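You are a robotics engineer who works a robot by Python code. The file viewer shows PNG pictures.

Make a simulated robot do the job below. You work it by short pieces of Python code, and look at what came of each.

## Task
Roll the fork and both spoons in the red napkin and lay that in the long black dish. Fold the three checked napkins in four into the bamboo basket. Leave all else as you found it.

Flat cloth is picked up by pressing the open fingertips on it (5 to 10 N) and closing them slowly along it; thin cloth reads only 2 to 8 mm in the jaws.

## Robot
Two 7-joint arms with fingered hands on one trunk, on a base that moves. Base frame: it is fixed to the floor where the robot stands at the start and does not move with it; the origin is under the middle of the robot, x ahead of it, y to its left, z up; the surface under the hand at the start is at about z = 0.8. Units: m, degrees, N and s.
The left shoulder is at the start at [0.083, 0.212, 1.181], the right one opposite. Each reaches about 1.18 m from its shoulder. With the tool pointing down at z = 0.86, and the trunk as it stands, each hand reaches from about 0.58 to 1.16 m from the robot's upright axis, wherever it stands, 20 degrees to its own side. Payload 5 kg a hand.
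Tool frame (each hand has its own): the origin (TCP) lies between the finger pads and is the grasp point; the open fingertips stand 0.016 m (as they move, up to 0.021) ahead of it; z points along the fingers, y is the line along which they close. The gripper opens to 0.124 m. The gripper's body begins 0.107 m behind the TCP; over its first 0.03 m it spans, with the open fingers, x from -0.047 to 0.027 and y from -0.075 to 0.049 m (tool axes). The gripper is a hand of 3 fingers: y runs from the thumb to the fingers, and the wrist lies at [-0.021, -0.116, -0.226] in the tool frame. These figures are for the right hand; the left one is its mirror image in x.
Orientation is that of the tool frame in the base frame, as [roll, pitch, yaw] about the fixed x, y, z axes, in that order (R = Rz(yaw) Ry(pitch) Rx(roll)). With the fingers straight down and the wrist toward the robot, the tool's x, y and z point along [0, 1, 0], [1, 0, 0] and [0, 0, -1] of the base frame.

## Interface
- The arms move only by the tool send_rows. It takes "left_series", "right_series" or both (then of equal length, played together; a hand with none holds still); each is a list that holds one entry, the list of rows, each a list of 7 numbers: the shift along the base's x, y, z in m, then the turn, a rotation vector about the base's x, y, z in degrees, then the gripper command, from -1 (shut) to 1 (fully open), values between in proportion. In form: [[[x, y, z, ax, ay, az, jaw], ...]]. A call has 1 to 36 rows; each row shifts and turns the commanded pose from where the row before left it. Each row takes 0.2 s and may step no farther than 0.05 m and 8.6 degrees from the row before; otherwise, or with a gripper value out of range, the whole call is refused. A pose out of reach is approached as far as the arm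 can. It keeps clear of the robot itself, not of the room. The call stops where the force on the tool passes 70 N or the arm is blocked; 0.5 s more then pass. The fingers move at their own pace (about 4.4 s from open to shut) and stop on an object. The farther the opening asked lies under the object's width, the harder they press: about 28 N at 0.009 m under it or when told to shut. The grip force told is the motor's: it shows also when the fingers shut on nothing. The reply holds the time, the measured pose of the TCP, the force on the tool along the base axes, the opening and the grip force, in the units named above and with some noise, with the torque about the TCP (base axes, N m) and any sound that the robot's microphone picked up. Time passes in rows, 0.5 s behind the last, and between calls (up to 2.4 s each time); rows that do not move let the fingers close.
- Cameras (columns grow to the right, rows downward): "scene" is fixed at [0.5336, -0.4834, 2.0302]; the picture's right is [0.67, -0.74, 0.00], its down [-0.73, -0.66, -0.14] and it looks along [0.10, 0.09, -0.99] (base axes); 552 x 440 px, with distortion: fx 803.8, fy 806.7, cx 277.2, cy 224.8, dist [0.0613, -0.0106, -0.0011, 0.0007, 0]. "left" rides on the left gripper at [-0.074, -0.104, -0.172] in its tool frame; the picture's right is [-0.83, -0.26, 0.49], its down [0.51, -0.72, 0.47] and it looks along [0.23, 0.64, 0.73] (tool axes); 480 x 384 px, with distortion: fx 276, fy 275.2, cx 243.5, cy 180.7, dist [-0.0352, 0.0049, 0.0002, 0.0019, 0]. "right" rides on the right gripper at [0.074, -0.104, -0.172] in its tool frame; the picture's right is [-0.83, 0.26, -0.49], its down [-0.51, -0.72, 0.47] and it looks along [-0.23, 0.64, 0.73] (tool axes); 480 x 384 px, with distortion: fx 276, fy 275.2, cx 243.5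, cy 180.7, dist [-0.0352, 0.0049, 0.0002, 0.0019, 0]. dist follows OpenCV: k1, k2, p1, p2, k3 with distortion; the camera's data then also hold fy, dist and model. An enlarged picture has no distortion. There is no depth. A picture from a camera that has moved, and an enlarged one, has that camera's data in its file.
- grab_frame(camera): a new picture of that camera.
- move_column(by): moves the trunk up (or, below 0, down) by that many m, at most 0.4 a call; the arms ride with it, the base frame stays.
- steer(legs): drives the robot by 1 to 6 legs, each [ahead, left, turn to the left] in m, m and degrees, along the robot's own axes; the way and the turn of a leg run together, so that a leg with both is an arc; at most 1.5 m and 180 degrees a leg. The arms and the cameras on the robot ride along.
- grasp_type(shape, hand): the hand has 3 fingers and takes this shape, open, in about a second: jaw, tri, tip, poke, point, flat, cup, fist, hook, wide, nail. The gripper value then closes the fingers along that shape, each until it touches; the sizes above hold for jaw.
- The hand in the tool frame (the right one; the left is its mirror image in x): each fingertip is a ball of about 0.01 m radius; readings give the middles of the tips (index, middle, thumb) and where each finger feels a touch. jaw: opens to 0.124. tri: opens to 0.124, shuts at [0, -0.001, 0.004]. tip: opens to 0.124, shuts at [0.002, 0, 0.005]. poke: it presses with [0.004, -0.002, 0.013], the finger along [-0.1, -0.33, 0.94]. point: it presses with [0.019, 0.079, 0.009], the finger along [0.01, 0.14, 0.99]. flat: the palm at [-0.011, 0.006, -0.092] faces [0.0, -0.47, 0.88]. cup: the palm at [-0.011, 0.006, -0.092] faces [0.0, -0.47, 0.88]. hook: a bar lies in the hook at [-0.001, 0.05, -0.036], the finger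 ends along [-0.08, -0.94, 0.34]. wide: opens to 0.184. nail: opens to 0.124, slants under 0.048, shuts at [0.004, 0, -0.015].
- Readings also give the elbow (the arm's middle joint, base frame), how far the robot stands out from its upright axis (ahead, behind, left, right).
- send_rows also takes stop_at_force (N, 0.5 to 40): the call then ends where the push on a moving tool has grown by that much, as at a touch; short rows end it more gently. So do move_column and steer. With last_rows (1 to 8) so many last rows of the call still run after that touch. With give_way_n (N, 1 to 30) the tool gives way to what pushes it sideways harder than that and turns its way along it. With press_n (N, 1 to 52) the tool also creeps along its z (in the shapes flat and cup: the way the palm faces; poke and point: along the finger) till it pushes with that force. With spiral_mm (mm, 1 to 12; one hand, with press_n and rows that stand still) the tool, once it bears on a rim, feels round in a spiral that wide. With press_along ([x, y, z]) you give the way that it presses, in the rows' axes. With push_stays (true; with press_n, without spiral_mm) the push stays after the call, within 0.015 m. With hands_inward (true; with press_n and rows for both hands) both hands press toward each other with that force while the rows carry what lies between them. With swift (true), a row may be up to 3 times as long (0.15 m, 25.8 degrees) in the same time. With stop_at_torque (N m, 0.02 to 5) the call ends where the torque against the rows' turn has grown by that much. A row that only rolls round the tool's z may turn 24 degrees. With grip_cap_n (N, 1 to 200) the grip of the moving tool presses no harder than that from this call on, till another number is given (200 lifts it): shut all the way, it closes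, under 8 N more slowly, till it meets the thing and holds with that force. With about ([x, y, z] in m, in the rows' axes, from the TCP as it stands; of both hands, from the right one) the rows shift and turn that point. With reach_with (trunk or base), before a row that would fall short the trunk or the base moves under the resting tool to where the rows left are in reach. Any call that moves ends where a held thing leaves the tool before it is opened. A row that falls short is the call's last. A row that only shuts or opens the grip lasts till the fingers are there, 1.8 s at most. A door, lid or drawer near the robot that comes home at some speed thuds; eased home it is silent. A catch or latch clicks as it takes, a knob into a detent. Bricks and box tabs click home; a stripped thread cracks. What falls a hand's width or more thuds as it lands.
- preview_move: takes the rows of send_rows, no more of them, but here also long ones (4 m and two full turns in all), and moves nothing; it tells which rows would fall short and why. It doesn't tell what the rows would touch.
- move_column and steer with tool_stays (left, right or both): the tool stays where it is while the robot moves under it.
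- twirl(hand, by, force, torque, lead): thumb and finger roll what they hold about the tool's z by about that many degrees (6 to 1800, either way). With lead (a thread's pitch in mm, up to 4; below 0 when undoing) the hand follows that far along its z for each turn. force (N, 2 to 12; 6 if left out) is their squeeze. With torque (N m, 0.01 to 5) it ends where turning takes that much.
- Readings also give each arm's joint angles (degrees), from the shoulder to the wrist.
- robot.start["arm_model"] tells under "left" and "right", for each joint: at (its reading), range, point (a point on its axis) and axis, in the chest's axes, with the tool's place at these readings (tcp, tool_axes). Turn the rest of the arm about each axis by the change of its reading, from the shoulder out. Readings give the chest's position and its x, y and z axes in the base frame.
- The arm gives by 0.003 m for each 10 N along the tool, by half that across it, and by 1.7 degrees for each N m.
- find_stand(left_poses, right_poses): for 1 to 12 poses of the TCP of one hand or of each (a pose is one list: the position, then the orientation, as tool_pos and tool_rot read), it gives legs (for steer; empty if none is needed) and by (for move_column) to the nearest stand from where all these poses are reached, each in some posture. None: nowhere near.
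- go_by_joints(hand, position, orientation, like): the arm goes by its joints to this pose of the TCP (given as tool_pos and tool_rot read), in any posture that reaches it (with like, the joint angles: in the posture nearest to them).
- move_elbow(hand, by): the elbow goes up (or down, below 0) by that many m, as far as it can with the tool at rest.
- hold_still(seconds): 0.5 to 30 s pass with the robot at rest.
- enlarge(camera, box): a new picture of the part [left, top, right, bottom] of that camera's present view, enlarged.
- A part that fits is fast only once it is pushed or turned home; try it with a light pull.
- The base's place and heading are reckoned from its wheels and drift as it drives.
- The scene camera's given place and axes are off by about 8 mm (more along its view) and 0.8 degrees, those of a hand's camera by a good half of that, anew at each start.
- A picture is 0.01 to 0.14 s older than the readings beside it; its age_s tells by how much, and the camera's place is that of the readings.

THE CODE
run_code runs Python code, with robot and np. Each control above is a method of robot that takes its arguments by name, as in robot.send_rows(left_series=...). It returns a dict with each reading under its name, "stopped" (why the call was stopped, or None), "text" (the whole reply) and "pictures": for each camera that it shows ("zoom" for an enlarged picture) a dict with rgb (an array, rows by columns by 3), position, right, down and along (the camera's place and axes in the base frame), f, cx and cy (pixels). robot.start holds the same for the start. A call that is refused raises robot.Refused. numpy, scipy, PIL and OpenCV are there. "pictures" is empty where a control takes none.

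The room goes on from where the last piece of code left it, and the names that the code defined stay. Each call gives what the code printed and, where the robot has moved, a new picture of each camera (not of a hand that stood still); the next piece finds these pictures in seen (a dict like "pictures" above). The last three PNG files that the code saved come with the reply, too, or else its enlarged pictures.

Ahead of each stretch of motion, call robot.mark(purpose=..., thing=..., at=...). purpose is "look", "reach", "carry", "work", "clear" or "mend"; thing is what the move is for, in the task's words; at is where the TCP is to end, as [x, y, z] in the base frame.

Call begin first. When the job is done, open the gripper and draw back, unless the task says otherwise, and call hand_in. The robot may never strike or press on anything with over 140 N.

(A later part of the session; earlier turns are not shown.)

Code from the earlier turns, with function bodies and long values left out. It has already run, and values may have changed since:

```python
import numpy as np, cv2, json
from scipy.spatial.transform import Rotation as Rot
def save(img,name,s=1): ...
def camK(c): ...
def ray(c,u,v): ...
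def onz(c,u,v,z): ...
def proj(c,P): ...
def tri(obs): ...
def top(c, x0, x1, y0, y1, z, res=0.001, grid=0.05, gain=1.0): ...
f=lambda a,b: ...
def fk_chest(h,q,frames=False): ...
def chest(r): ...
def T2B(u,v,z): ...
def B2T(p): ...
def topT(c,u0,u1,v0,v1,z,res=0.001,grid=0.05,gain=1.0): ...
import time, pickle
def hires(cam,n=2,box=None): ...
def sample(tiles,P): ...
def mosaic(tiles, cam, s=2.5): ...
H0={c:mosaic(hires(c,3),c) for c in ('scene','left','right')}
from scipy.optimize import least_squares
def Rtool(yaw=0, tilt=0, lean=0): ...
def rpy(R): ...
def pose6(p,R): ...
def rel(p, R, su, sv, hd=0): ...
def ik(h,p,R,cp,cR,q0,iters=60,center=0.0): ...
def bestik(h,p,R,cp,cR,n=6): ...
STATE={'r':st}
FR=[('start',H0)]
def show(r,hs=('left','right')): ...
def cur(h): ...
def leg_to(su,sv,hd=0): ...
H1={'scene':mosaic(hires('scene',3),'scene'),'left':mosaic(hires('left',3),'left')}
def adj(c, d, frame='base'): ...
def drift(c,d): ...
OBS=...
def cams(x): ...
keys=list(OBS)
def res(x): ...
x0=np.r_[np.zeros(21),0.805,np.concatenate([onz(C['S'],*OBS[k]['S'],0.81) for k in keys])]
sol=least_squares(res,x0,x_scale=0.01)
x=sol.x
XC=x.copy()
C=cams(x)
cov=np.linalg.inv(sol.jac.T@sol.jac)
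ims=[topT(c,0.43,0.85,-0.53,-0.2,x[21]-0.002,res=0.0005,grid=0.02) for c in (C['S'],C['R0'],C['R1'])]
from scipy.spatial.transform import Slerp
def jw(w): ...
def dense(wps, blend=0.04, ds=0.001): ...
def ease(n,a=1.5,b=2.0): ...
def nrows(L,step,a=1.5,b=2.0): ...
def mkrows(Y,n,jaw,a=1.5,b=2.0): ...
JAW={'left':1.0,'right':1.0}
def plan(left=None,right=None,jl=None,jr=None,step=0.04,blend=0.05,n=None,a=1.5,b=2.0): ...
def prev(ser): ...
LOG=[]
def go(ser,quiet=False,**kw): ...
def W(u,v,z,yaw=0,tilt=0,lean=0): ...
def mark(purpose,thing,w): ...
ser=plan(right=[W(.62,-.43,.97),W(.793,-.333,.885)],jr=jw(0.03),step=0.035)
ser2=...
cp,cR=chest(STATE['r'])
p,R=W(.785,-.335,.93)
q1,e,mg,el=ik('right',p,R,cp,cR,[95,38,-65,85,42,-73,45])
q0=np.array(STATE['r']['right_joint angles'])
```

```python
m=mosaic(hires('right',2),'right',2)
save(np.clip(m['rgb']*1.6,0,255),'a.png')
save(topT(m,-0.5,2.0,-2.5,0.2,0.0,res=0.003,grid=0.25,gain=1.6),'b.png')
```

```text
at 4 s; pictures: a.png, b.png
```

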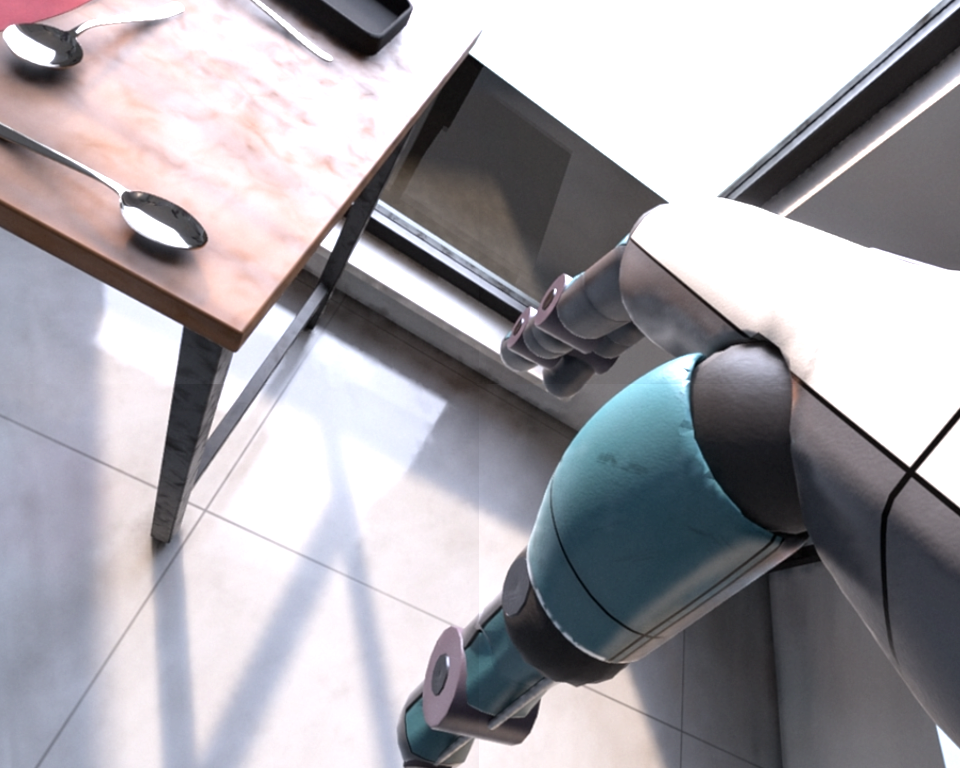

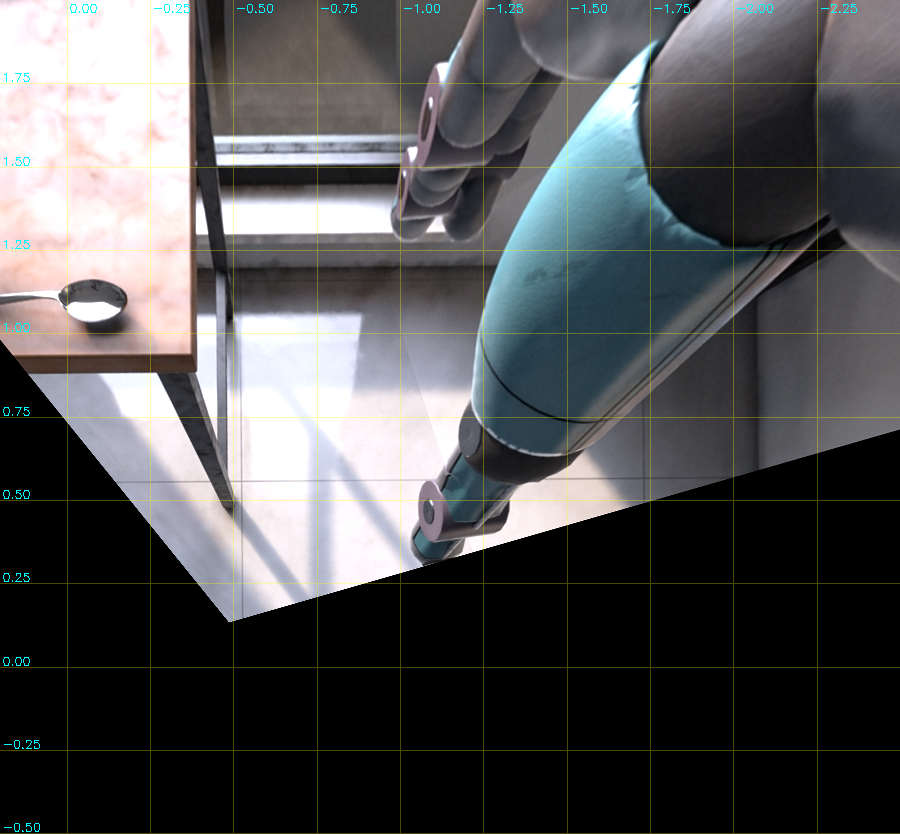

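```python
w=W(.788,-.333,.925)
mark('reach','fork',W(.793,-.333,.82))
r=show(robot.go_by_joints(hand='right',position=[float(x) for x in w[0]],orientation=[float(x) for x in rpy(w[1])],like=[float(x) for x in q1]),['right'])
```

```text
t 11.3 stopped: None base [-0.1589, -0.0923, -19.3] chest [-0.0966, -0.1118, 1.1913]
  right T [ 0.7882 -0.3329  0.9242] yaw 0.1 z [ 0.  0. -1.] F [ 0.   0.  -0.1] w 0.1238 gf 0.1 q [ 98  38 -59  89  46 -78  42] el [ 0.33 -0.62  1.04]
at 11 s; pictures: scene, right
```

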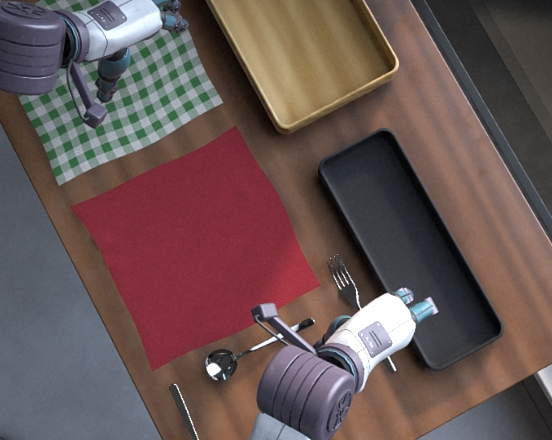

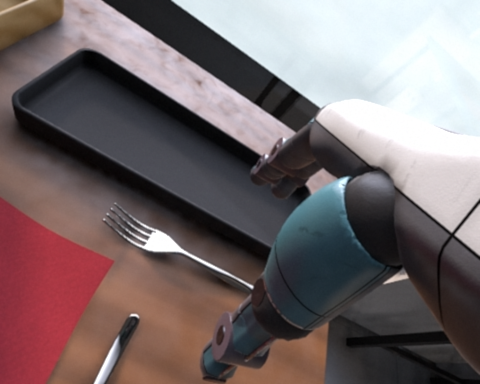

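```python
CAL={'scene':XC[:6].copy(),'left':XC[6:12].copy(),'right':XC[12:18].copy()}
def shot(cam,n=2,s=None,box=None,tag=''):
    m=mosaic(hires(cam,n,box),cam,s or max(2.,n)); FR.append((tag,{cam:m},STATE['r']))
    return adj(m,CAL[cam],'cam')
c=shot('right',3,2.5,tag='overfork')
im=c['rgb'].copy()
def draw(im,c,P,col=(0,255,0),rad=None):
    uv=proj(c,P); d=(np.asarray(P)-c['position'])@c['along']
    cv2.circle(im,(int(round(uv[0])),int(round(uv[1]))),int(rad*c['f']/d) if rad else 3,col,1,cv2.LINE_AA)
def tipsw(h):
    p,R=cur(h); return [p+R@np.array(t) for t in STATE['r'][h+'_fingertips']]
for t in tipsw('right'): draw(im,c,t,rad=0.01)
for k,P in zip(keys,XC[22:].reshape(-1,3)): draw(im,c,P,(255,255,0))
for v,z in((-.315,.8165),(-.34,.8145),(-.36,.812)): draw(im,c,T2B(.7945,v,z),(255,0,0))
save(im,'a.png')
save(topT(c,0.65,1.05,-0.5,-0.05,0.803,res=0.0005,grid=0.02),'b.png')
```

```text
at 11 s; pictures: a.png, b.png
```

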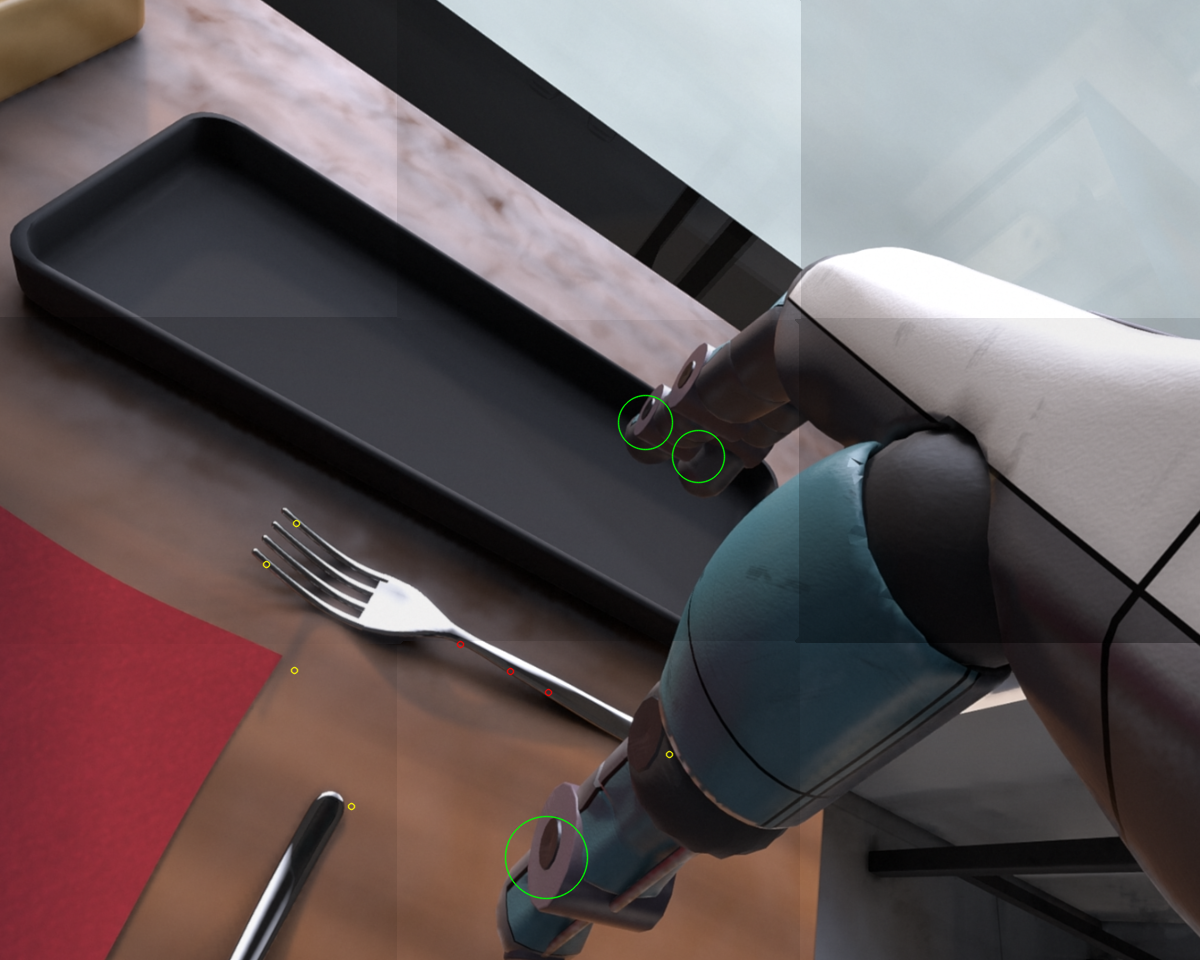

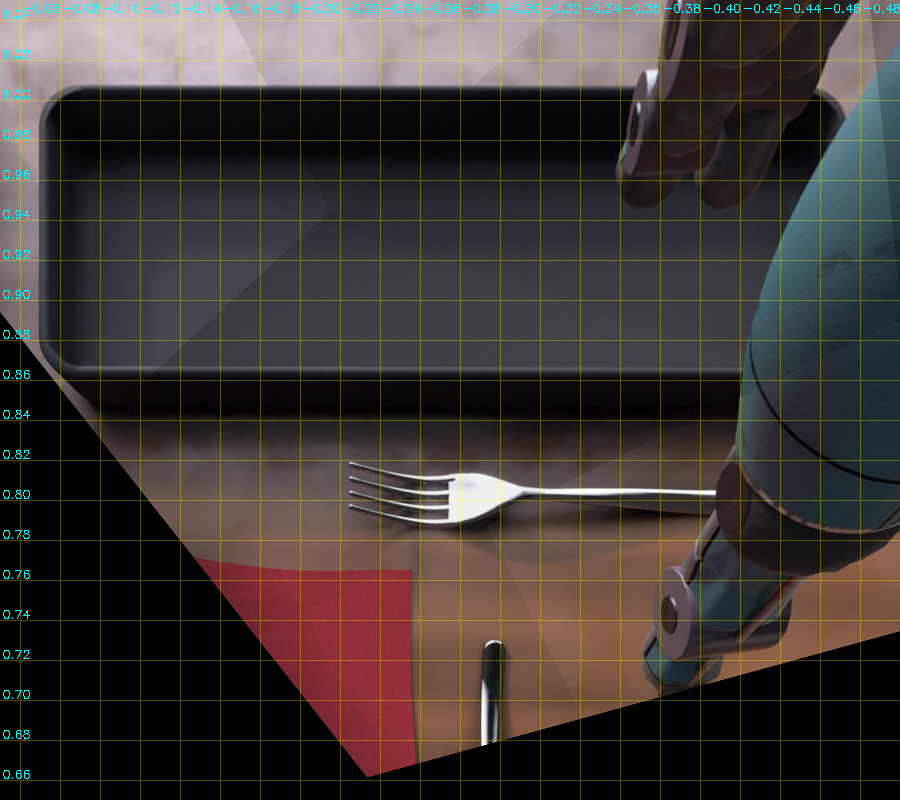

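```python
ims=[]
for h,bx in (('left',[170,120,260,200]),('right',[227,120,317,200])):
    z=robot.enlarge(camera=h,box=bx)['pictures']['zoom']
    im=np.clip(z['rgb']*2.2,0,255).astype(np.uint8).copy()
    for t in tipsw(h): draw(im,z,t,rad=0.01); draw(im,z,t)
    ims.append(im); print(h,z['f'],z['cx'],z['cy'],[proj(z,t).round(0) for t in tipsw(h)])
    globals()['ZT_'+h]=(z,cur(h),tipsw(h))
save(np.concatenate(ims,1),'a.png',2)
ims=[]
for h,bx in (('left',[200,280,310,384]),('right',[177,280,287,384])):
    z=robot.enlarge(camera=h,box=bx)['pictures']['zoom']
    im=np.clip(z['rgb']*2.2,0,255).astype(np.uint8).copy()
    for t in tipsw(h): draw(im,z,t,rad=0.01); draw(im,z,t)
    ims.append(im); print(h,z['f'],z['cx'],z['cy'],[proj(z,t).round(0) for t in tipsw(h)])
    globals()['ZH_'+h]=(z,cur(h),tipsw(h))
save(np.concatenate(ims,1),'b.png',2)
for h in('left','right'):
    z=globals()['ZH_'+h][0]; p,R=cur(h); print(h,R.T@(z['position']-p),R.T@z['right'],R.T@z['down'],R.T@z['along'])
```

```text
left 1314.8 376.5 291.5 [array([304., 232.]), array([203., 295.]), array([ 504., 1043.])]
right 1317.7 103.6 291.3 [array([170., 233.]), array([273., 297.]), array([ -25., 1055.])]
left 982.6 199.3 -356.1 [array([ 145., -400.]), array([  70., -354.]), array([295., 206.])]
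right 980.1 283.1 -355.2 [array([ 333., -399.]), array([ 409., -351.]), array([187., 213.])]
left [-0.07407072 -0.10574846 -0.17198047] [-0.82927784 -0.26356403  0.49280082] [ 0.50871857 -0.72110461  0.47048843] [0.23127988 0.64083623 0.73204312]
right [ 0.07340455 -0.104748   -0.1717    ] [-0.83053126  0.260333   -0.4923    ] [-0.50576935 -0.72264809  0.4711    ] [-0.23319168  0.64025493  0.7319    ]
at 11 s; pictures: a.png, b.png
```

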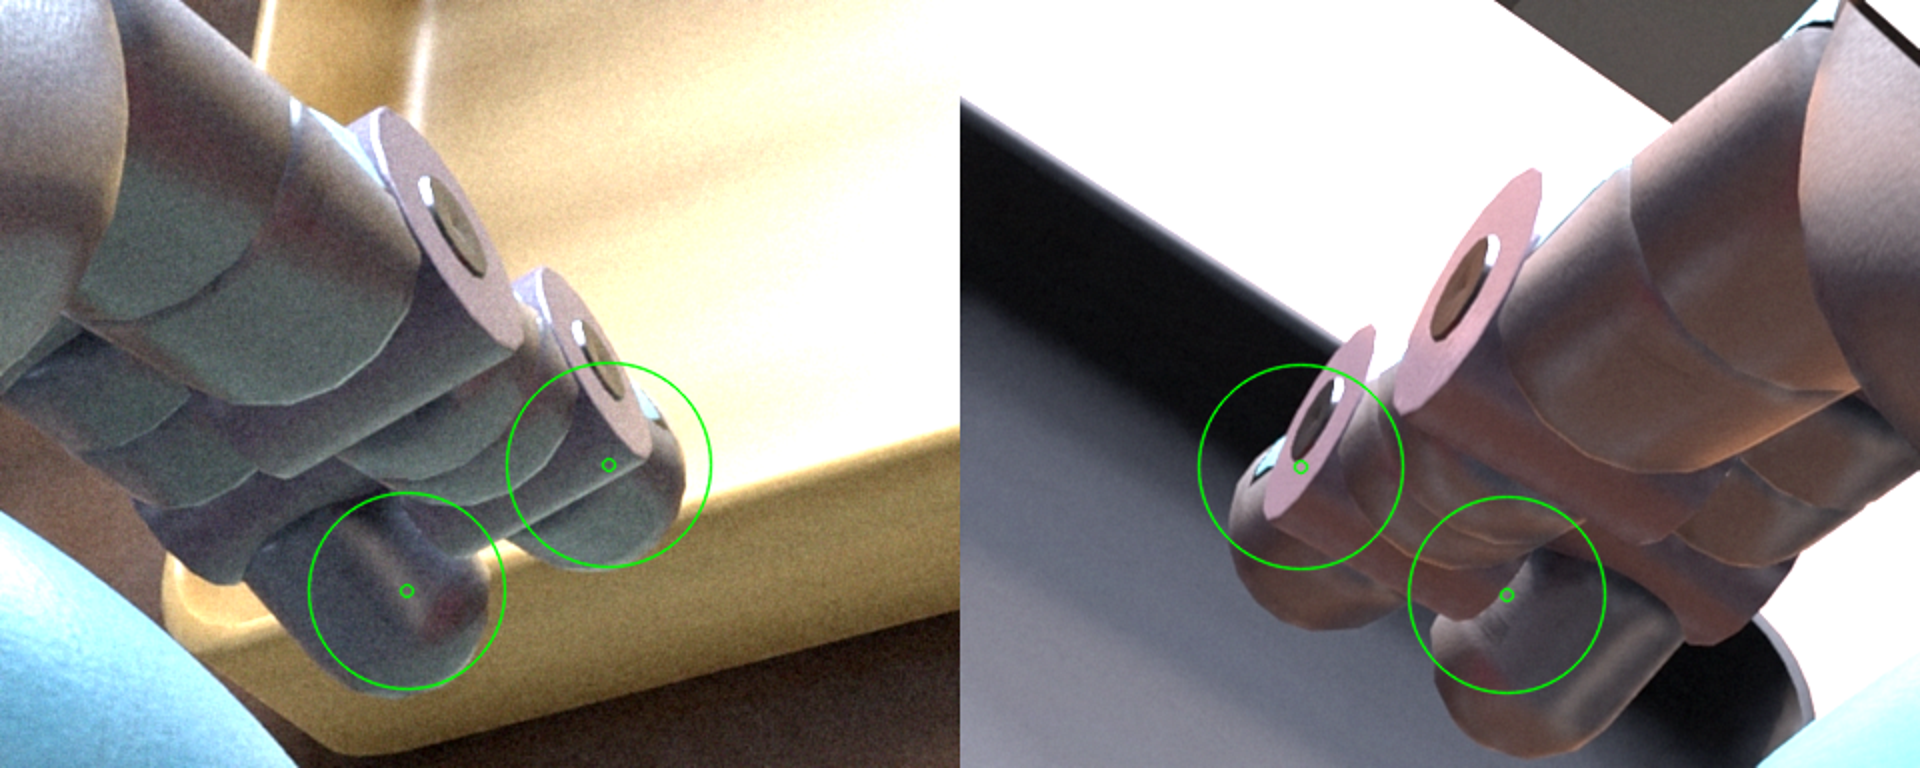

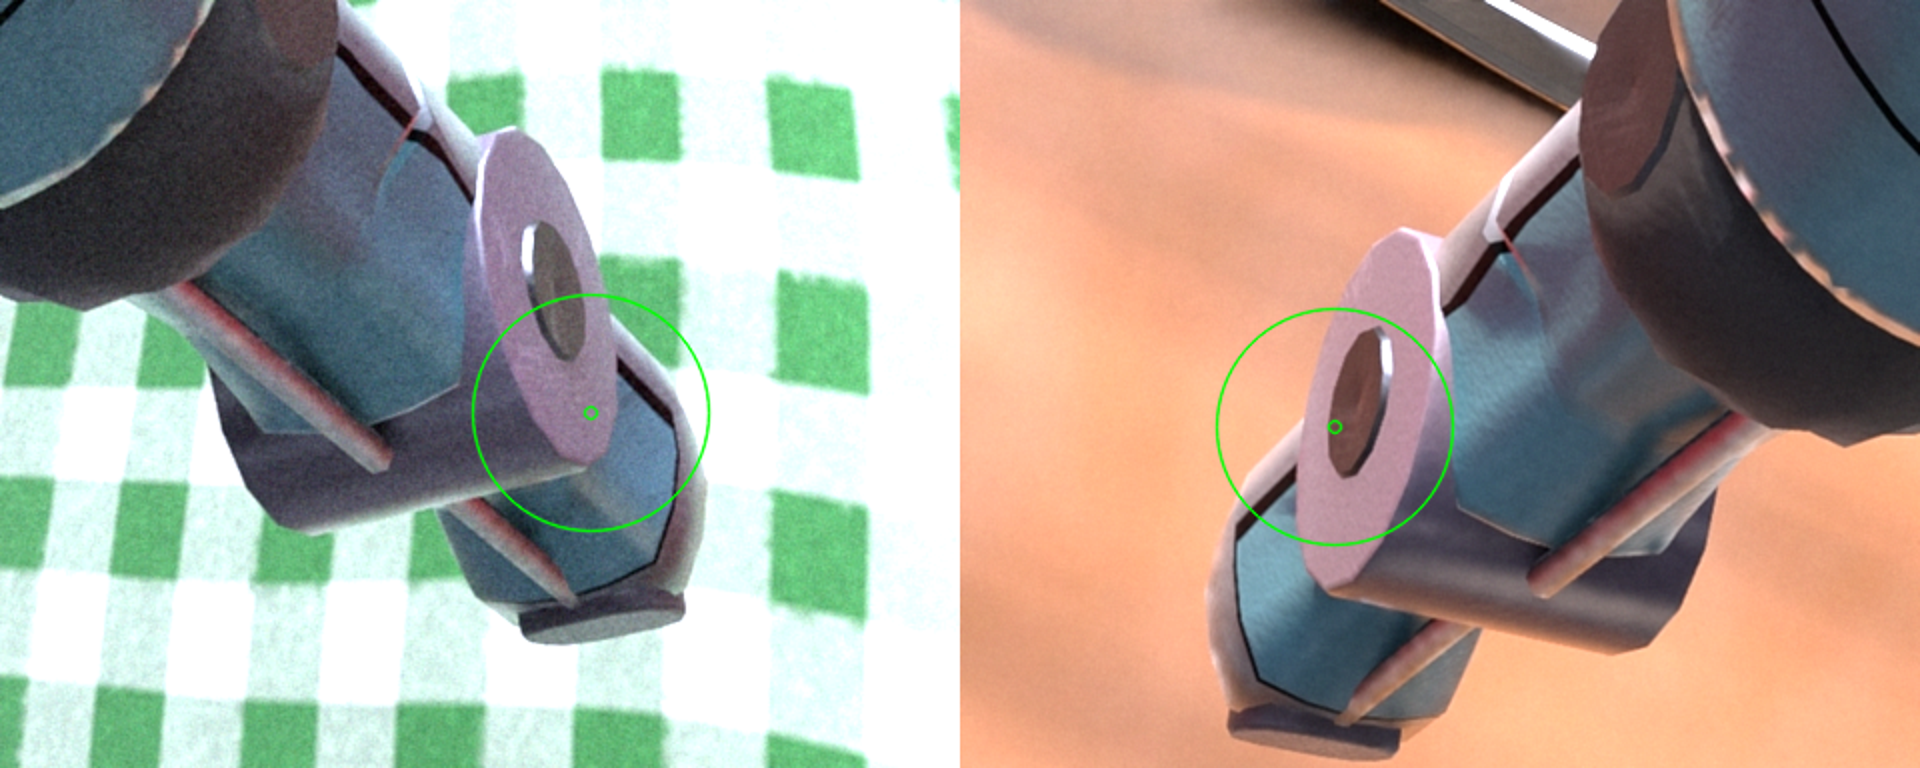

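```python
VIEWS={'S':('scene',H0['scene'],0),'L0':('left',H0['left'],0),'R0':('right',H0['right'],0),'R1':('right',H1['right'],1),'R2':('right',FR[-1][1]['right'],1)}
OBS['C']['R2']=(281,655);OBS['E1']['R2']=(253,550);OBS['E4']['R2']=(284,510);OBS['F']['R2']=(333,793)
TIPO=[('left',ZT_left[0],ZT_left[2][0],(297,240),5),('left',ZT_left[0],ZT_left[2][1],(200,302),5),('right',ZT_right[0],ZT_right[2][0],(180,270),5),('right',ZT_right[0],ZT_right[2][1],(282,332),5),
('left',ZH_left[0],ZH_left[2][2],(293,247),30),('right',ZH_right[0],ZH_right[2][2],(184,302),30)]
FLAT=set('ABCD'); LOOSE=set('KHFGI')
def BA(ztab=None,verbose=True):
    global CAL,PTS,DRIFT,ZF
    keys=list(OBS); vs=[v for v in VIEWS if VIEWS[v][0]!='scene']; ns=max(v[2] for v in VIEWS.values())
    ci={'scene':0,'left':6,'right':12}; o1=18; o2=o1+3*ns; o3=o2+6*len(vs); o4=o3+1
    def cam(x,n):
        t,c,s=VIEWS[n]; c=adj(c,x[ci[t]:ci[t]+6],'cam')
        if t!='scene':
            i=vs.index(n); c=adj(c,x[o2+6*i:o2+6*i+6])
            if s: c=drift(c,x[o1+3*(s-1):o1+3*s])
        return c
    def res(x):
        C={n:cam(x,n) for n in VIEWS}; out=[]; X=x[o4:].reshape(-1,3)
        for k,P in zip(keys,X):
            for c,uv in OBS[k].items(): out+=list((proj(C[c],P)-uv)/(3 if k[0] in LOOSE else 1.5))
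            if k in FLAT: out.append((P[2]-x[o3])/0.0007)
        for t,z,P,uv,sg in TIPO: out+=list((proj(adj(z,x[ci[t]:ci[t]+6],'cam'),P)-uv)/sg)
        if ztab: out.append((x[o3]-ztab)/0.002)
        sg=np.r_[[.005,.005,.01],[.01]*3,[.004,.004,.006],[.006]*3,[.004,.004,.006],[.006]*3,[.005,.005,.007]*ns,([.002]*3+[.003]*3)*len(vs)]
        return np.r_[out,x[:o3]/sg]
    x0=np.zeros(o4); x0[o3]=0.805
    X0=[]
    for k in keys:
        n=list(OBS[k])[0]; X0.append(onz(cam(x0,n),*OBS[k][n],0.81))
    sol=least_squares(res,np.r_[x0,np.concatenate(X0)],x_scale=0.01); x=sol.x
    CAL={t:x[i:i+6].copy() for t,i in ci.items()}; PTS=dict(zip(keys,x[o4:].reshape(-1,3))); DRIFT=x[o1:o2].reshape(-1,3); ZF=x[o3]
    if verbose:
        print('cost',sol.cost,'z',ZF,'drift',DRIFT.round(4))
        for t in CAL: print(t,CAL[t].round(4))
        for i,n in enumerate(vs): print(n,B2T(x[o2+6*i:o2+6*i+3]).round(4),x[o2+6*i+3:o2+6*i+6].round(4))
        for k in keys: print(k,B2T(PTS[k]).round(4))
BA()
c=adj(VIEWS['R2'][1],CAL['right'],'cam')
for nm,uv,z in (('C',(281,655),ZF),('E1',(253,550),PTS['E1'][2]),('E4',(284,510),PTS['E4'][2]),('neck',(460,633),ZF+0.012),('h',(540,680),ZF+0.009)): print(nm,B2T(onz(c,*uv,z)).round(4))
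```

```text
cost 11.94451413530897 z 0.8039033750938688 drift [[-0.0037 -0.0023 -0.0017]]
scene [ 0.0026  0.002   0.0058 -0.0101  0.0105 -0.0002]
left [ 0.001  -0.0021  0.0054 -0.0014 -0.0028 -0.0057]
right [-0.0018 -0.0068  0.0062  0.0001  0.0026  0.0027]
L0 [0.0004 0.002  0.0009] [ 0.0007 -0.001   0.0023]
R0 [-0.0002 -0.001  -0.0007] [-0.0007  0.0006 -0.0029]
R1 [0.0005 0.0003 0.0002] [ 0.0003 -0.0007  0.0004]
R2 [-0.001  -0.0009 -0.0002] [-0.0004  0.0009  0.0003]
A [0.7712 0.0208 0.8039]
B [0.7705 0.0619 0.8039]
C [ 0.7676 -0.2589  0.8039]
D [ 0.4846 -0.2509  0.8039]
E1 [ 0.7915 -0.2306  0.8235]
E4 [ 0.8105 -0.2314  0.8249]
F [ 0.7326 -0.3001  0.8053]
G [ 0.8005 -0.4242  0.8075]
H [ 0.6043 -0.2917  0.8183]
I [ 0.5023 -0.281   0.8081]
K1 [ 0.8296 -0.0266  0.8439]
K2 [ 1.0251 -0.0265  0.8455]
C [ 0.7721 -0.2531  0.8039]
E1 [ 0.7959 -0.2247  0.8235]
E4 [ 0.8149 -0.2255  0.8249]
neck [ 0.8063 -0.3104  0.8159]
h [ 0.8048 -0.3517  0.8129]
at 11 s; pictures: none, as the robot has not moved
```

```python
r=go(plan(right=[W(.803,-.326,.858)],jr=jw(0.03),n=16))
print(r['right_fingertips'])
c=shot('right',2,4,box=[90,130,330,330],tag='fork2')
im=c['rgb'].copy()
for t in tipsw('right'): draw(im,c,t,rad=0.01)
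for v,z in ((-.31,.816),(-.335,.814),(-.355,.812)): draw(im,c,T2B(.8045,v,z),(255,0,0))
save(im[520:1320,360:1320],'a.png')
```

```text
t 14.9 stopped: None base [-0.1589, -0.0923, -19.3] chest [-0.0965, -0.1118, 1.1913]
  right T [ 0.8025 -0.3267  0.8586] yaw -0.1 z [-0.  0. -1.] F [-0.   0.1  0. ] w 0.0307 gf 0.0 q [ 94  36 -59  85  43 -73  42] el [ 0.33 -0.61  1.01]
  | right joints allow a turn about the tool's z of: [130.0, -120.0]
  wall 3 s
[[0.0075, 0.0236, 0.0051], [-0.0154, 0.025, 0.0049], [-0.0008, -0.0254, 0.003]]
at 15 s; pictures: scene, right, a.png
```

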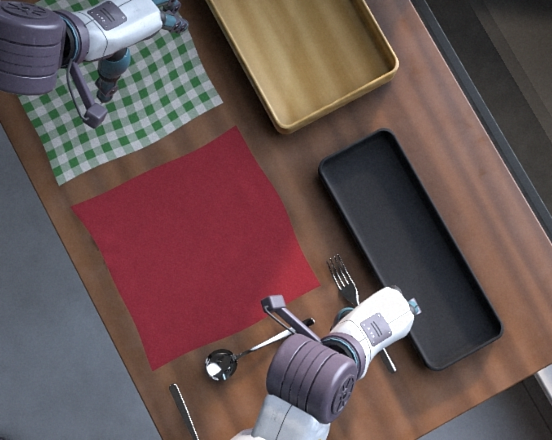

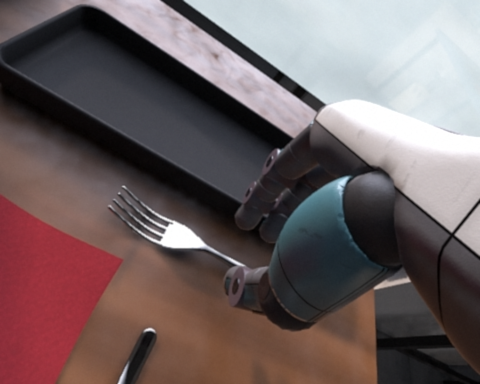

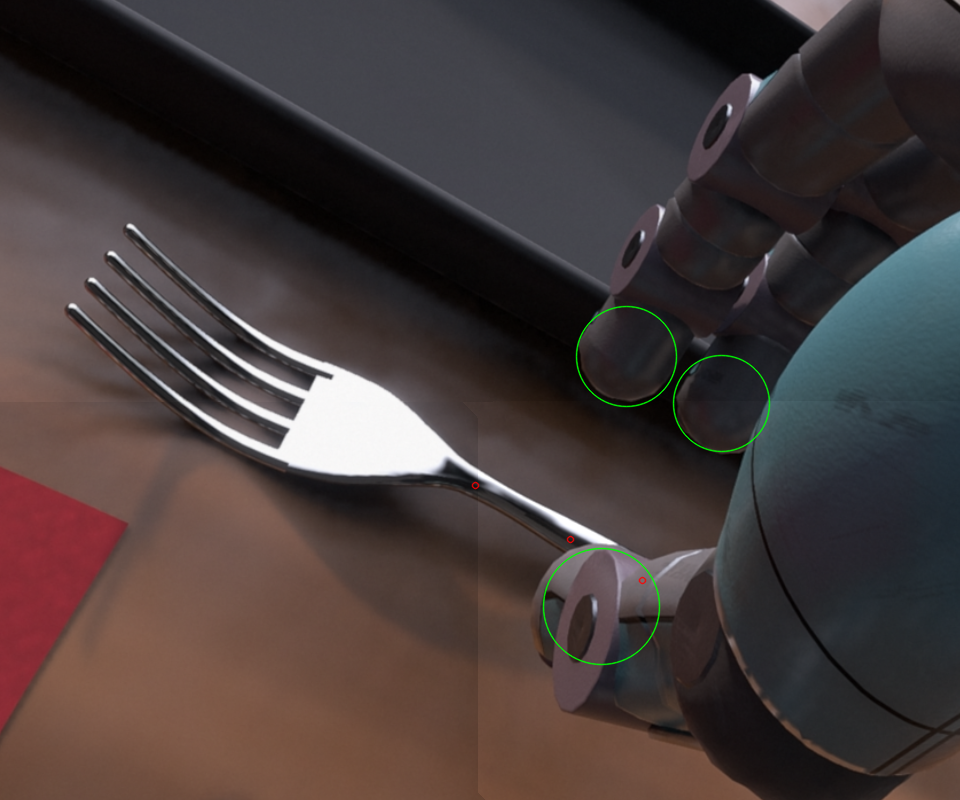

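```python
def lin(h,d,n,jaw=None,rot=(0,0,0)):
    d=T2B(*d)/n; w=T2B(*rot)/n; j=JAW[h] if jaw is None else jaw
    return [[float(x) for x in np.r_[d,w,j]] for _ in range(n)]
rows=lin('right',(0.001,0,-0.03),6)+lin('right',(0,0,-0.021),8)
r=go({'right_series':[rows]},stop_at_force=3)
print(r['text'])
```

```text
t 16.8 stopped: stopped in row 7 (right hand): the force on the tool changed by as much as was asked; the commanded pose now lies on the row's line, as far along as the tool got base [-0.1588, -0.0923, -19.3] chest [-0.0967, -0.1117, 1.1921]
  right T [ 0.8033 -0.3269  0.8345] yaw -0.1 z [ 0. -0. -1.] F [-0.2 -0.1  0.5] w 0.0304 gf 0.1 q [ 93  36 -60  84  42 -70  43] el [ 0.33 -0.6   1.01]
  | right_touch: [-, [-0.0159, 0.0483, 0.0014], -]
  | right joints allow a turn about the tool's z of: [130.0, -110.0]
  | stopped in row 7 (right hand): the force on the tool changed by as much as was asked; the commanded pose now lies on the row's line, as far along as the tool got
  wall 2 s
time_s: 16.8
left_tool_pos: [0.6934, -0.103, 0.9433]
left_tool_rot: [-179.6, 0.3, 89.8]
left_force: [0.0, 0.2, 0.0]
left_ft_torque: [-0.03, 0.0, -0.02]
left_grip_width: 0.1238
left_finger_force: 0.0
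left_shape: jaw
left_fingertips: [[-0.0087, 0.0711, 0.0037], [0.0161, 0.0721, 0.0044], [-0.0007, -0.072, 0.0023]]
left_joint angles: [105.5, 52.5, -71.0, 105.9, 48.4, -85.3, 69.0]
left_elbow: [0.4, 0.3199, 1.1071]
right_tool_pos: [0.6491, -0.5752, 0.8345]
right_tool_rot: [179.9, 0.0, 70.5]
right_force: [-0.2, 0.0, 0.5]
right_ft_torque: [-0.03, -0.03, 0.0]
right_grip_width: 0.0304
right_finger_force: 0.1
right_shape: jaw
right_fingertips: [[0.0075, 0.0236, 0.0051], [-0.0154, 0.0242, 0.005], [-0.0008, -0.0254, 0.003]]
right_touch: [-, [-0.0159, 0.0483, 0.0014], -]
right_joint angles: [93.1, 36.2, -60.4, 83.8, 41.8, -70.5, 42.6]
right_elbow: [0.1098, -0.68, 1.007]
right joints allow a turn about the tool's z of: [130.0, -110.0]
trunk travel left (down, up): [-0.376, 0.188]
robot x, y, heading: [-0.1588, -0.0923, -19.3]
stands out: [0.99, 0.28, 0.66, 0.57]
chest position: [-0.0967, -0.1117, 1.1921]
chest axes: [[0.8082, -0.2812, -0.5175], [0.3286, 0.9445, 0.0], [0.4888, -0.17, 0.8557]]
stopped in row 7 (right hand): the force on the tool changed by as much as was asked; the commanded pose now lies on the row's line, as far along as the tool got
at 17 s; pictures: scene, right
```

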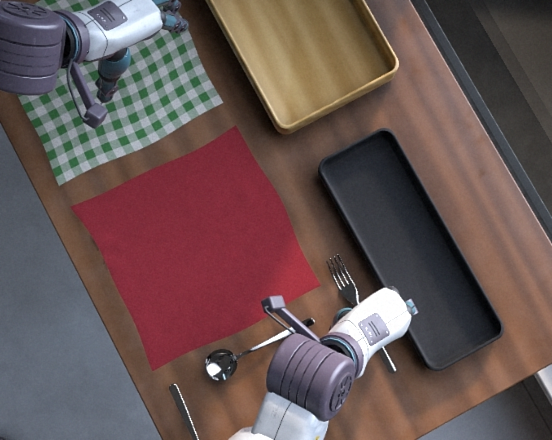

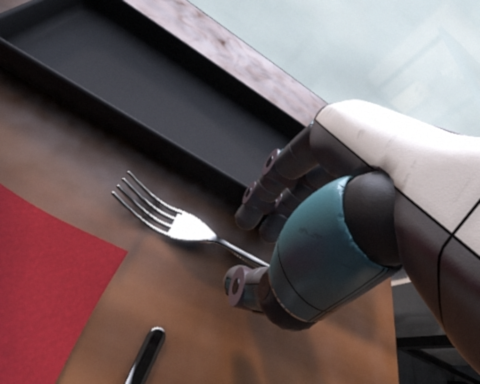

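```python
ser=plan(right=[W(.8025,-.327,.8305,0,-18)],jr=jw(0.021),n=5,step=0.03)
ser['right_series'][0]+=lin('right',(0,0,-0.016),8,jw(0.021))
r=go(ser,stop_at_force=2.5)
print(r['right_fingertips'],[B2T(t).round(4) for t in tipsw('right')])
c=shot('right',2,4,box=[90,130,330,330],tag='fork3')
im=c['rgb'].copy()
for t in tipsw('right'): draw(im,c,t,rad=0.01)
for v,z in ((-.31,.816),(-.335,.814),(-.355,.812)): draw(im,c,T2B(.8045,v,z),(255,0,0))
save(im[520:1320,360:1320],'a.png')
```

```text
t 19.1 stopped: stopped in row 9 (right hand): the force on the tool changed by as much as was asked; the commanded pose now lies on the row's line, as far along as the tool got base [-0.1589, -0.0923, -19.3] chest [-0.0966, -0.1117, 1.1921]
  right T [ 0.8027 -0.3271  0.8283] yaw -0.1 z [ 0.31  0.   -0.95] F [0.1 0.4 0.3] w 0.0195 gf 0.0 q [ 85  40 -59  94  22 -59  54] el [ 0.29 -0.63  0.97]
  | right joints allow a turn about the tool's z of: [90.0, -200.0]
  | stopped in row 9 (right hand): the force on the tool changed by as much as was asked; the commanded pose now lies on the row's line, as far along as the tool got
  wall 2 s
[[0.008, 0.0199, 0.0047], [-0.0155, 0.0201, 0.0048], [0.0001, -0.0209, 0.0041]] [array([ 0.8231, -0.3192,  0.83  ]), array([ 0.8233, -0.3427,  0.8299]), array([ 0.7841, -0.327 ,  0.8179])]
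at 19 s; pictures: scene, right, a.png
```

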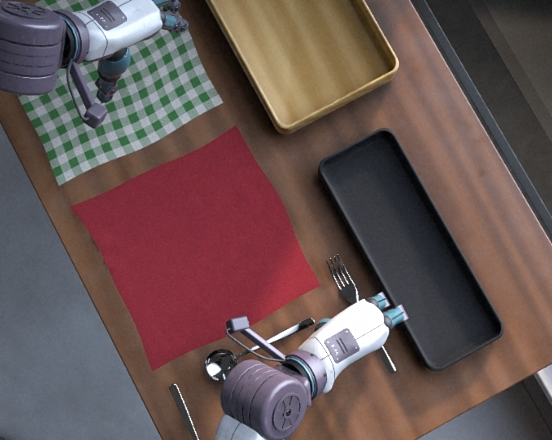

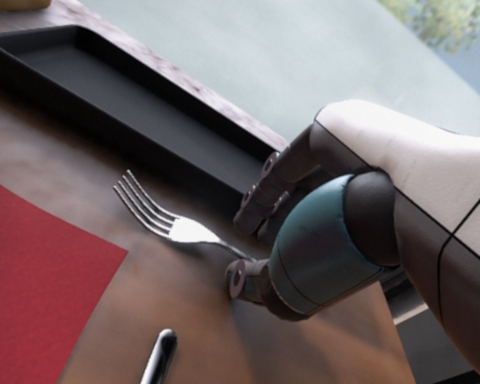

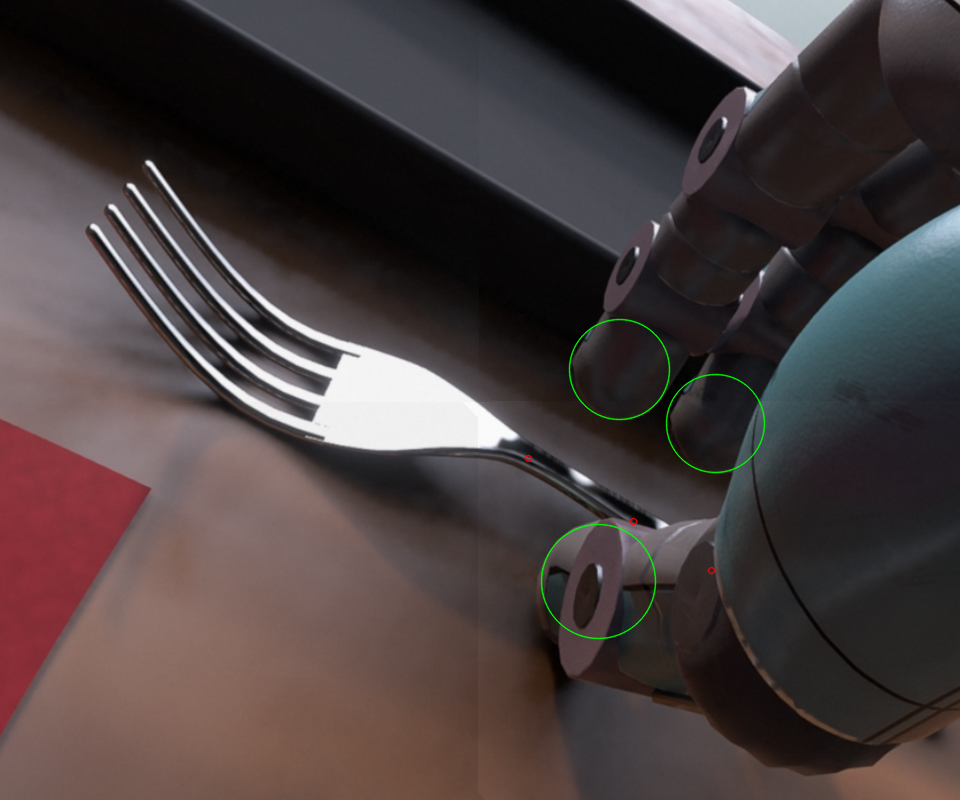

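```python
fr={f[0]:f[1] for f in FR}
VIEWS['R3']=('right',fr['fork2']['right'],1); VIEWS['R4']=('right',fr['fork3']['right'],1)
o=lambda a,b:(a+360,b+520)
OBS['E1'].update(R3=o(71,308),R4=o(92,229));OBS['E4'].update(R3=o(130,229),R4=o(149,164));OBS['C'].update(R3=o(128,522),R4=o(151,489))
OBS['N']=dict(R2=(453,631),R3=o(452,468),R4=o(512,446)); LOOSE.add('N')
BA(0.807)
c=adj(VIEWS['R4'][1],CAL['right'],'cam')
for uv in (o(512,446),o(580,487),o(635,518)):
    p,d=ray(c,*uv); pt=B2T(p);dt=B2T(d)
    print([ (pt+dt*(u-pt[0])/dt[0]).round(4) for u in (0.803,0.805,0.807)])
print(B2T(onz(c,*o(151,489),0.807)))
```

```text
cost 14.886905813783837 z 0.8064970823196269 drift [[-0.0042 -0.0025 -0.0024]]
scene [ 0.0024  0.0019  0.006  -0.0105  0.0098 -0.0002]
left [ 0.001  -0.0021  0.0046 -0.0012 -0.0026 -0.0059]
right [-0.0018 -0.0067  0.0049  0.0009  0.0022  0.0035]
L0 [0.0003 0.002  0.0011] [ 0.0006 -0.0011  0.0023]
R0 [ 0.     -0.0009 -0.0006] [-0.0006  0.0004 -0.0029]
R1 [0.0007 0.0005 0.0003] [ 0.0004 -0.0009  0.0006]
R2 [-0.0004 -0.0004 -0.0007] [-0.0002  0.0006  0.0008]
R3 [-0.0013 -0.0005  0.0015] [-0.0003  0.0004 -0.0004]
R4 [ 0.0006 -0.0002 -0.0009] [ 0.0002  0.     -0.0003]
A [0.7698 0.0203 0.8065]
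B [0.7691 0.0612 0.8065]
C [ 0.7662 -0.2588  0.8065]
D [ 0.484  -0.2508  0.8065]
E1 [ 0.7901 -0.2306  0.8256]
E4 [ 0.8093 -0.231   0.8263]
F [ 0.7317 -0.2998  0.8067]
G [ 0.7994 -0.424   0.8089]
H [ 0.6034 -0.2914  0.8197]
I [ 0.5015 -0.2807  0.8105]
K1 [ 0.8282 -0.0268  0.846 ]
K2 [ 1.0233 -0.0268  0.8474]
N [ 0.8008 -0.3114  0.8156]
[array([ 0.803 , -0.3054,  0.8177]), array([ 0.805 , -0.3062,  0.8157]), array([ 0.807 , -0.3069,  0.8137])]
[array([ 0.803 , -0.3212,  0.8165]), array([ 0.805 , -0.3222,  0.8145]), array([ 0.807 , -0.3232,  0.8125])]
[array([ 0.803 , -0.3342,  0.816 ]), array([ 0.805 , -0.3353,  0.814 ]), array([ 0.807 , -0.3365,  0.812 ])]
[ 0.76963394 -0.25306294  0.807     ]
at 19 s; pictures: none, as the robot has not moved
```

```python
ser=plan(right=[W(.7985,-.327,.8232,0,-2)],jr=jw(0.013),n=6,step=0.03)
ser['right_series'][0]+=lin('right',(0,0,0),4,-1.0)
r=go(ser,press_n=2.5,grip_cap_n=10)
print(r['right_fingertips'],[B2T(t).round(4) for t in tipsw('right')])
c=shot('right',2,4,box=[90,130,330,330],tag='fork4')
im=c['rgb'].copy()
save(im[520:1320,360:1320],'a.png')
```

```text
t 21.8 stopped: None base [-0.1589, -0.0923, -19.3] chest [-0.0969, -0.1116, 1.1921]
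  right T [ 0.7989 -0.3267  0.8213] yaw 0.1 z [ 0.03  0.   -1.  ] F [-0.5  0.5  2.3] w 0.0022 gf 5.0 q [ 91  37 -60  85  39 -69  44] el [ 0.32 -0.61  0.99]
  | right_touch: [[0.0092, 0.004, 0.0067], [-0.0153, 0.003, 0.0086], [0.0, -0.0039, 0.0083]]
  | right joints allow a turn about the tool's z of: [140.0, -120.0]
  wall 3 s
[[0.0081, 0.0121, 0.0046], [-0.015, 0.0101, 0.0048], [-0.0003, -0.0115, 0.004]] [array([ 0.8111, -0.3186,  0.8171]), array([ 0.8092, -0.3417,  0.8169]), array([ 0.7875, -0.327 ,  0.8169])]
at 22 s; pictures: scene, right, a.png
```

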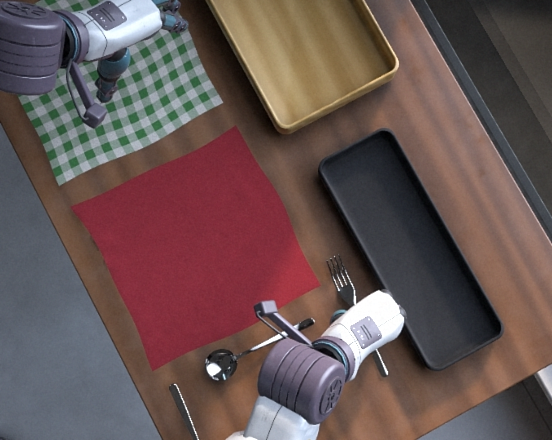

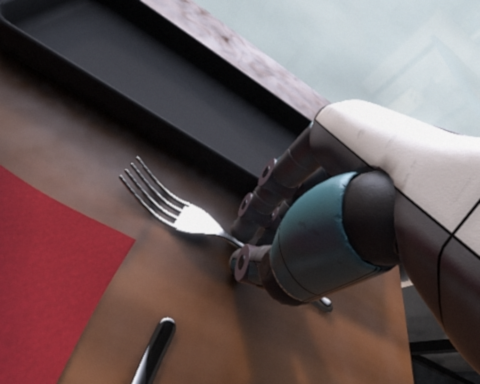

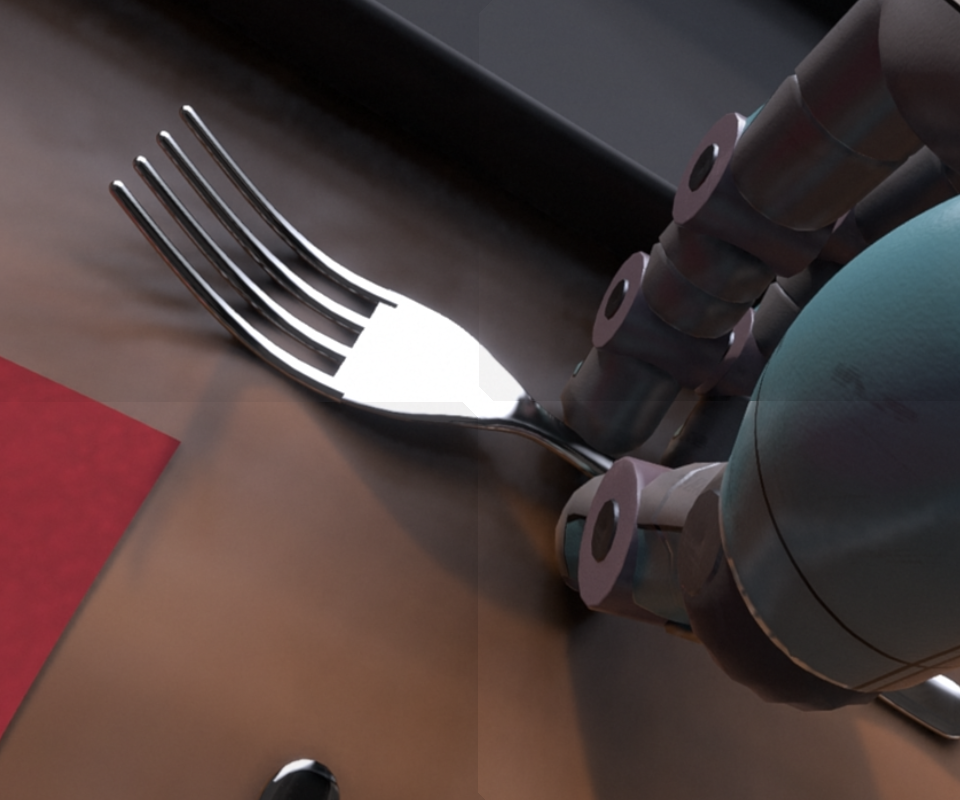

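```python
mark('carry','fork',W(.672,-.1185,.826))
ser=plan(right=[W(.795,-.325,.868,0,-2),W(.675,-.125,.868,5,-2),W(.672,-.1185,.833,5,-2)],step=0.025,a=3,b=3)
r=go(ser)
def look(cam,u0,u1,v0,v1,z=0.8075,n=2,res=0.0005,grid=0.02,gain=1.0,name=None,box=None,s=None):
    c=shot(cam,n,s=s,box=box)
    if cam=='scene': c=dict(c); c['position']=c['position']+T2B(*SOFF)
    im=topT(c,u0,u1,v0,v1,z,res=res,grid=grid,gain=gain)
    if name: save(im,name)
    return c,im
SOFF=[0.0035,0.0057,0.0]
c,im=look('scene',0.44,1.0,-0.5,0.08,n=3,name='a.png')
c=shot('right',2,2); save(c['rgb'],'b.png')
```

```text
t 22.8 stopped: stopped in row 4 (right hand): the held thing left the tool; the commanded pose is now the measured one base [-0.1589, -0.0923, -19.3] chest [-0.0968, -0.1114, 1.1921]
  right T [ 0.7925 -0.32    0.8577] yaw 0.1 z [ 0.04  0.   -1.  ] F [0.2 0.2 0. ] w 0.0013 gf 9.9 q [ 92  37 -58  88  40 -72  44] el [ 0.33 -0.61  1.  ]
  | right joints allow a turn about the tool's z of: [150.0, -130.0]
  | stopped in row 4 (right hand): the held thing left the tool; the commanded pose is now the measured one
  wall 1 s
at 23 s; pictures: scene, right, a.png, b.png
```

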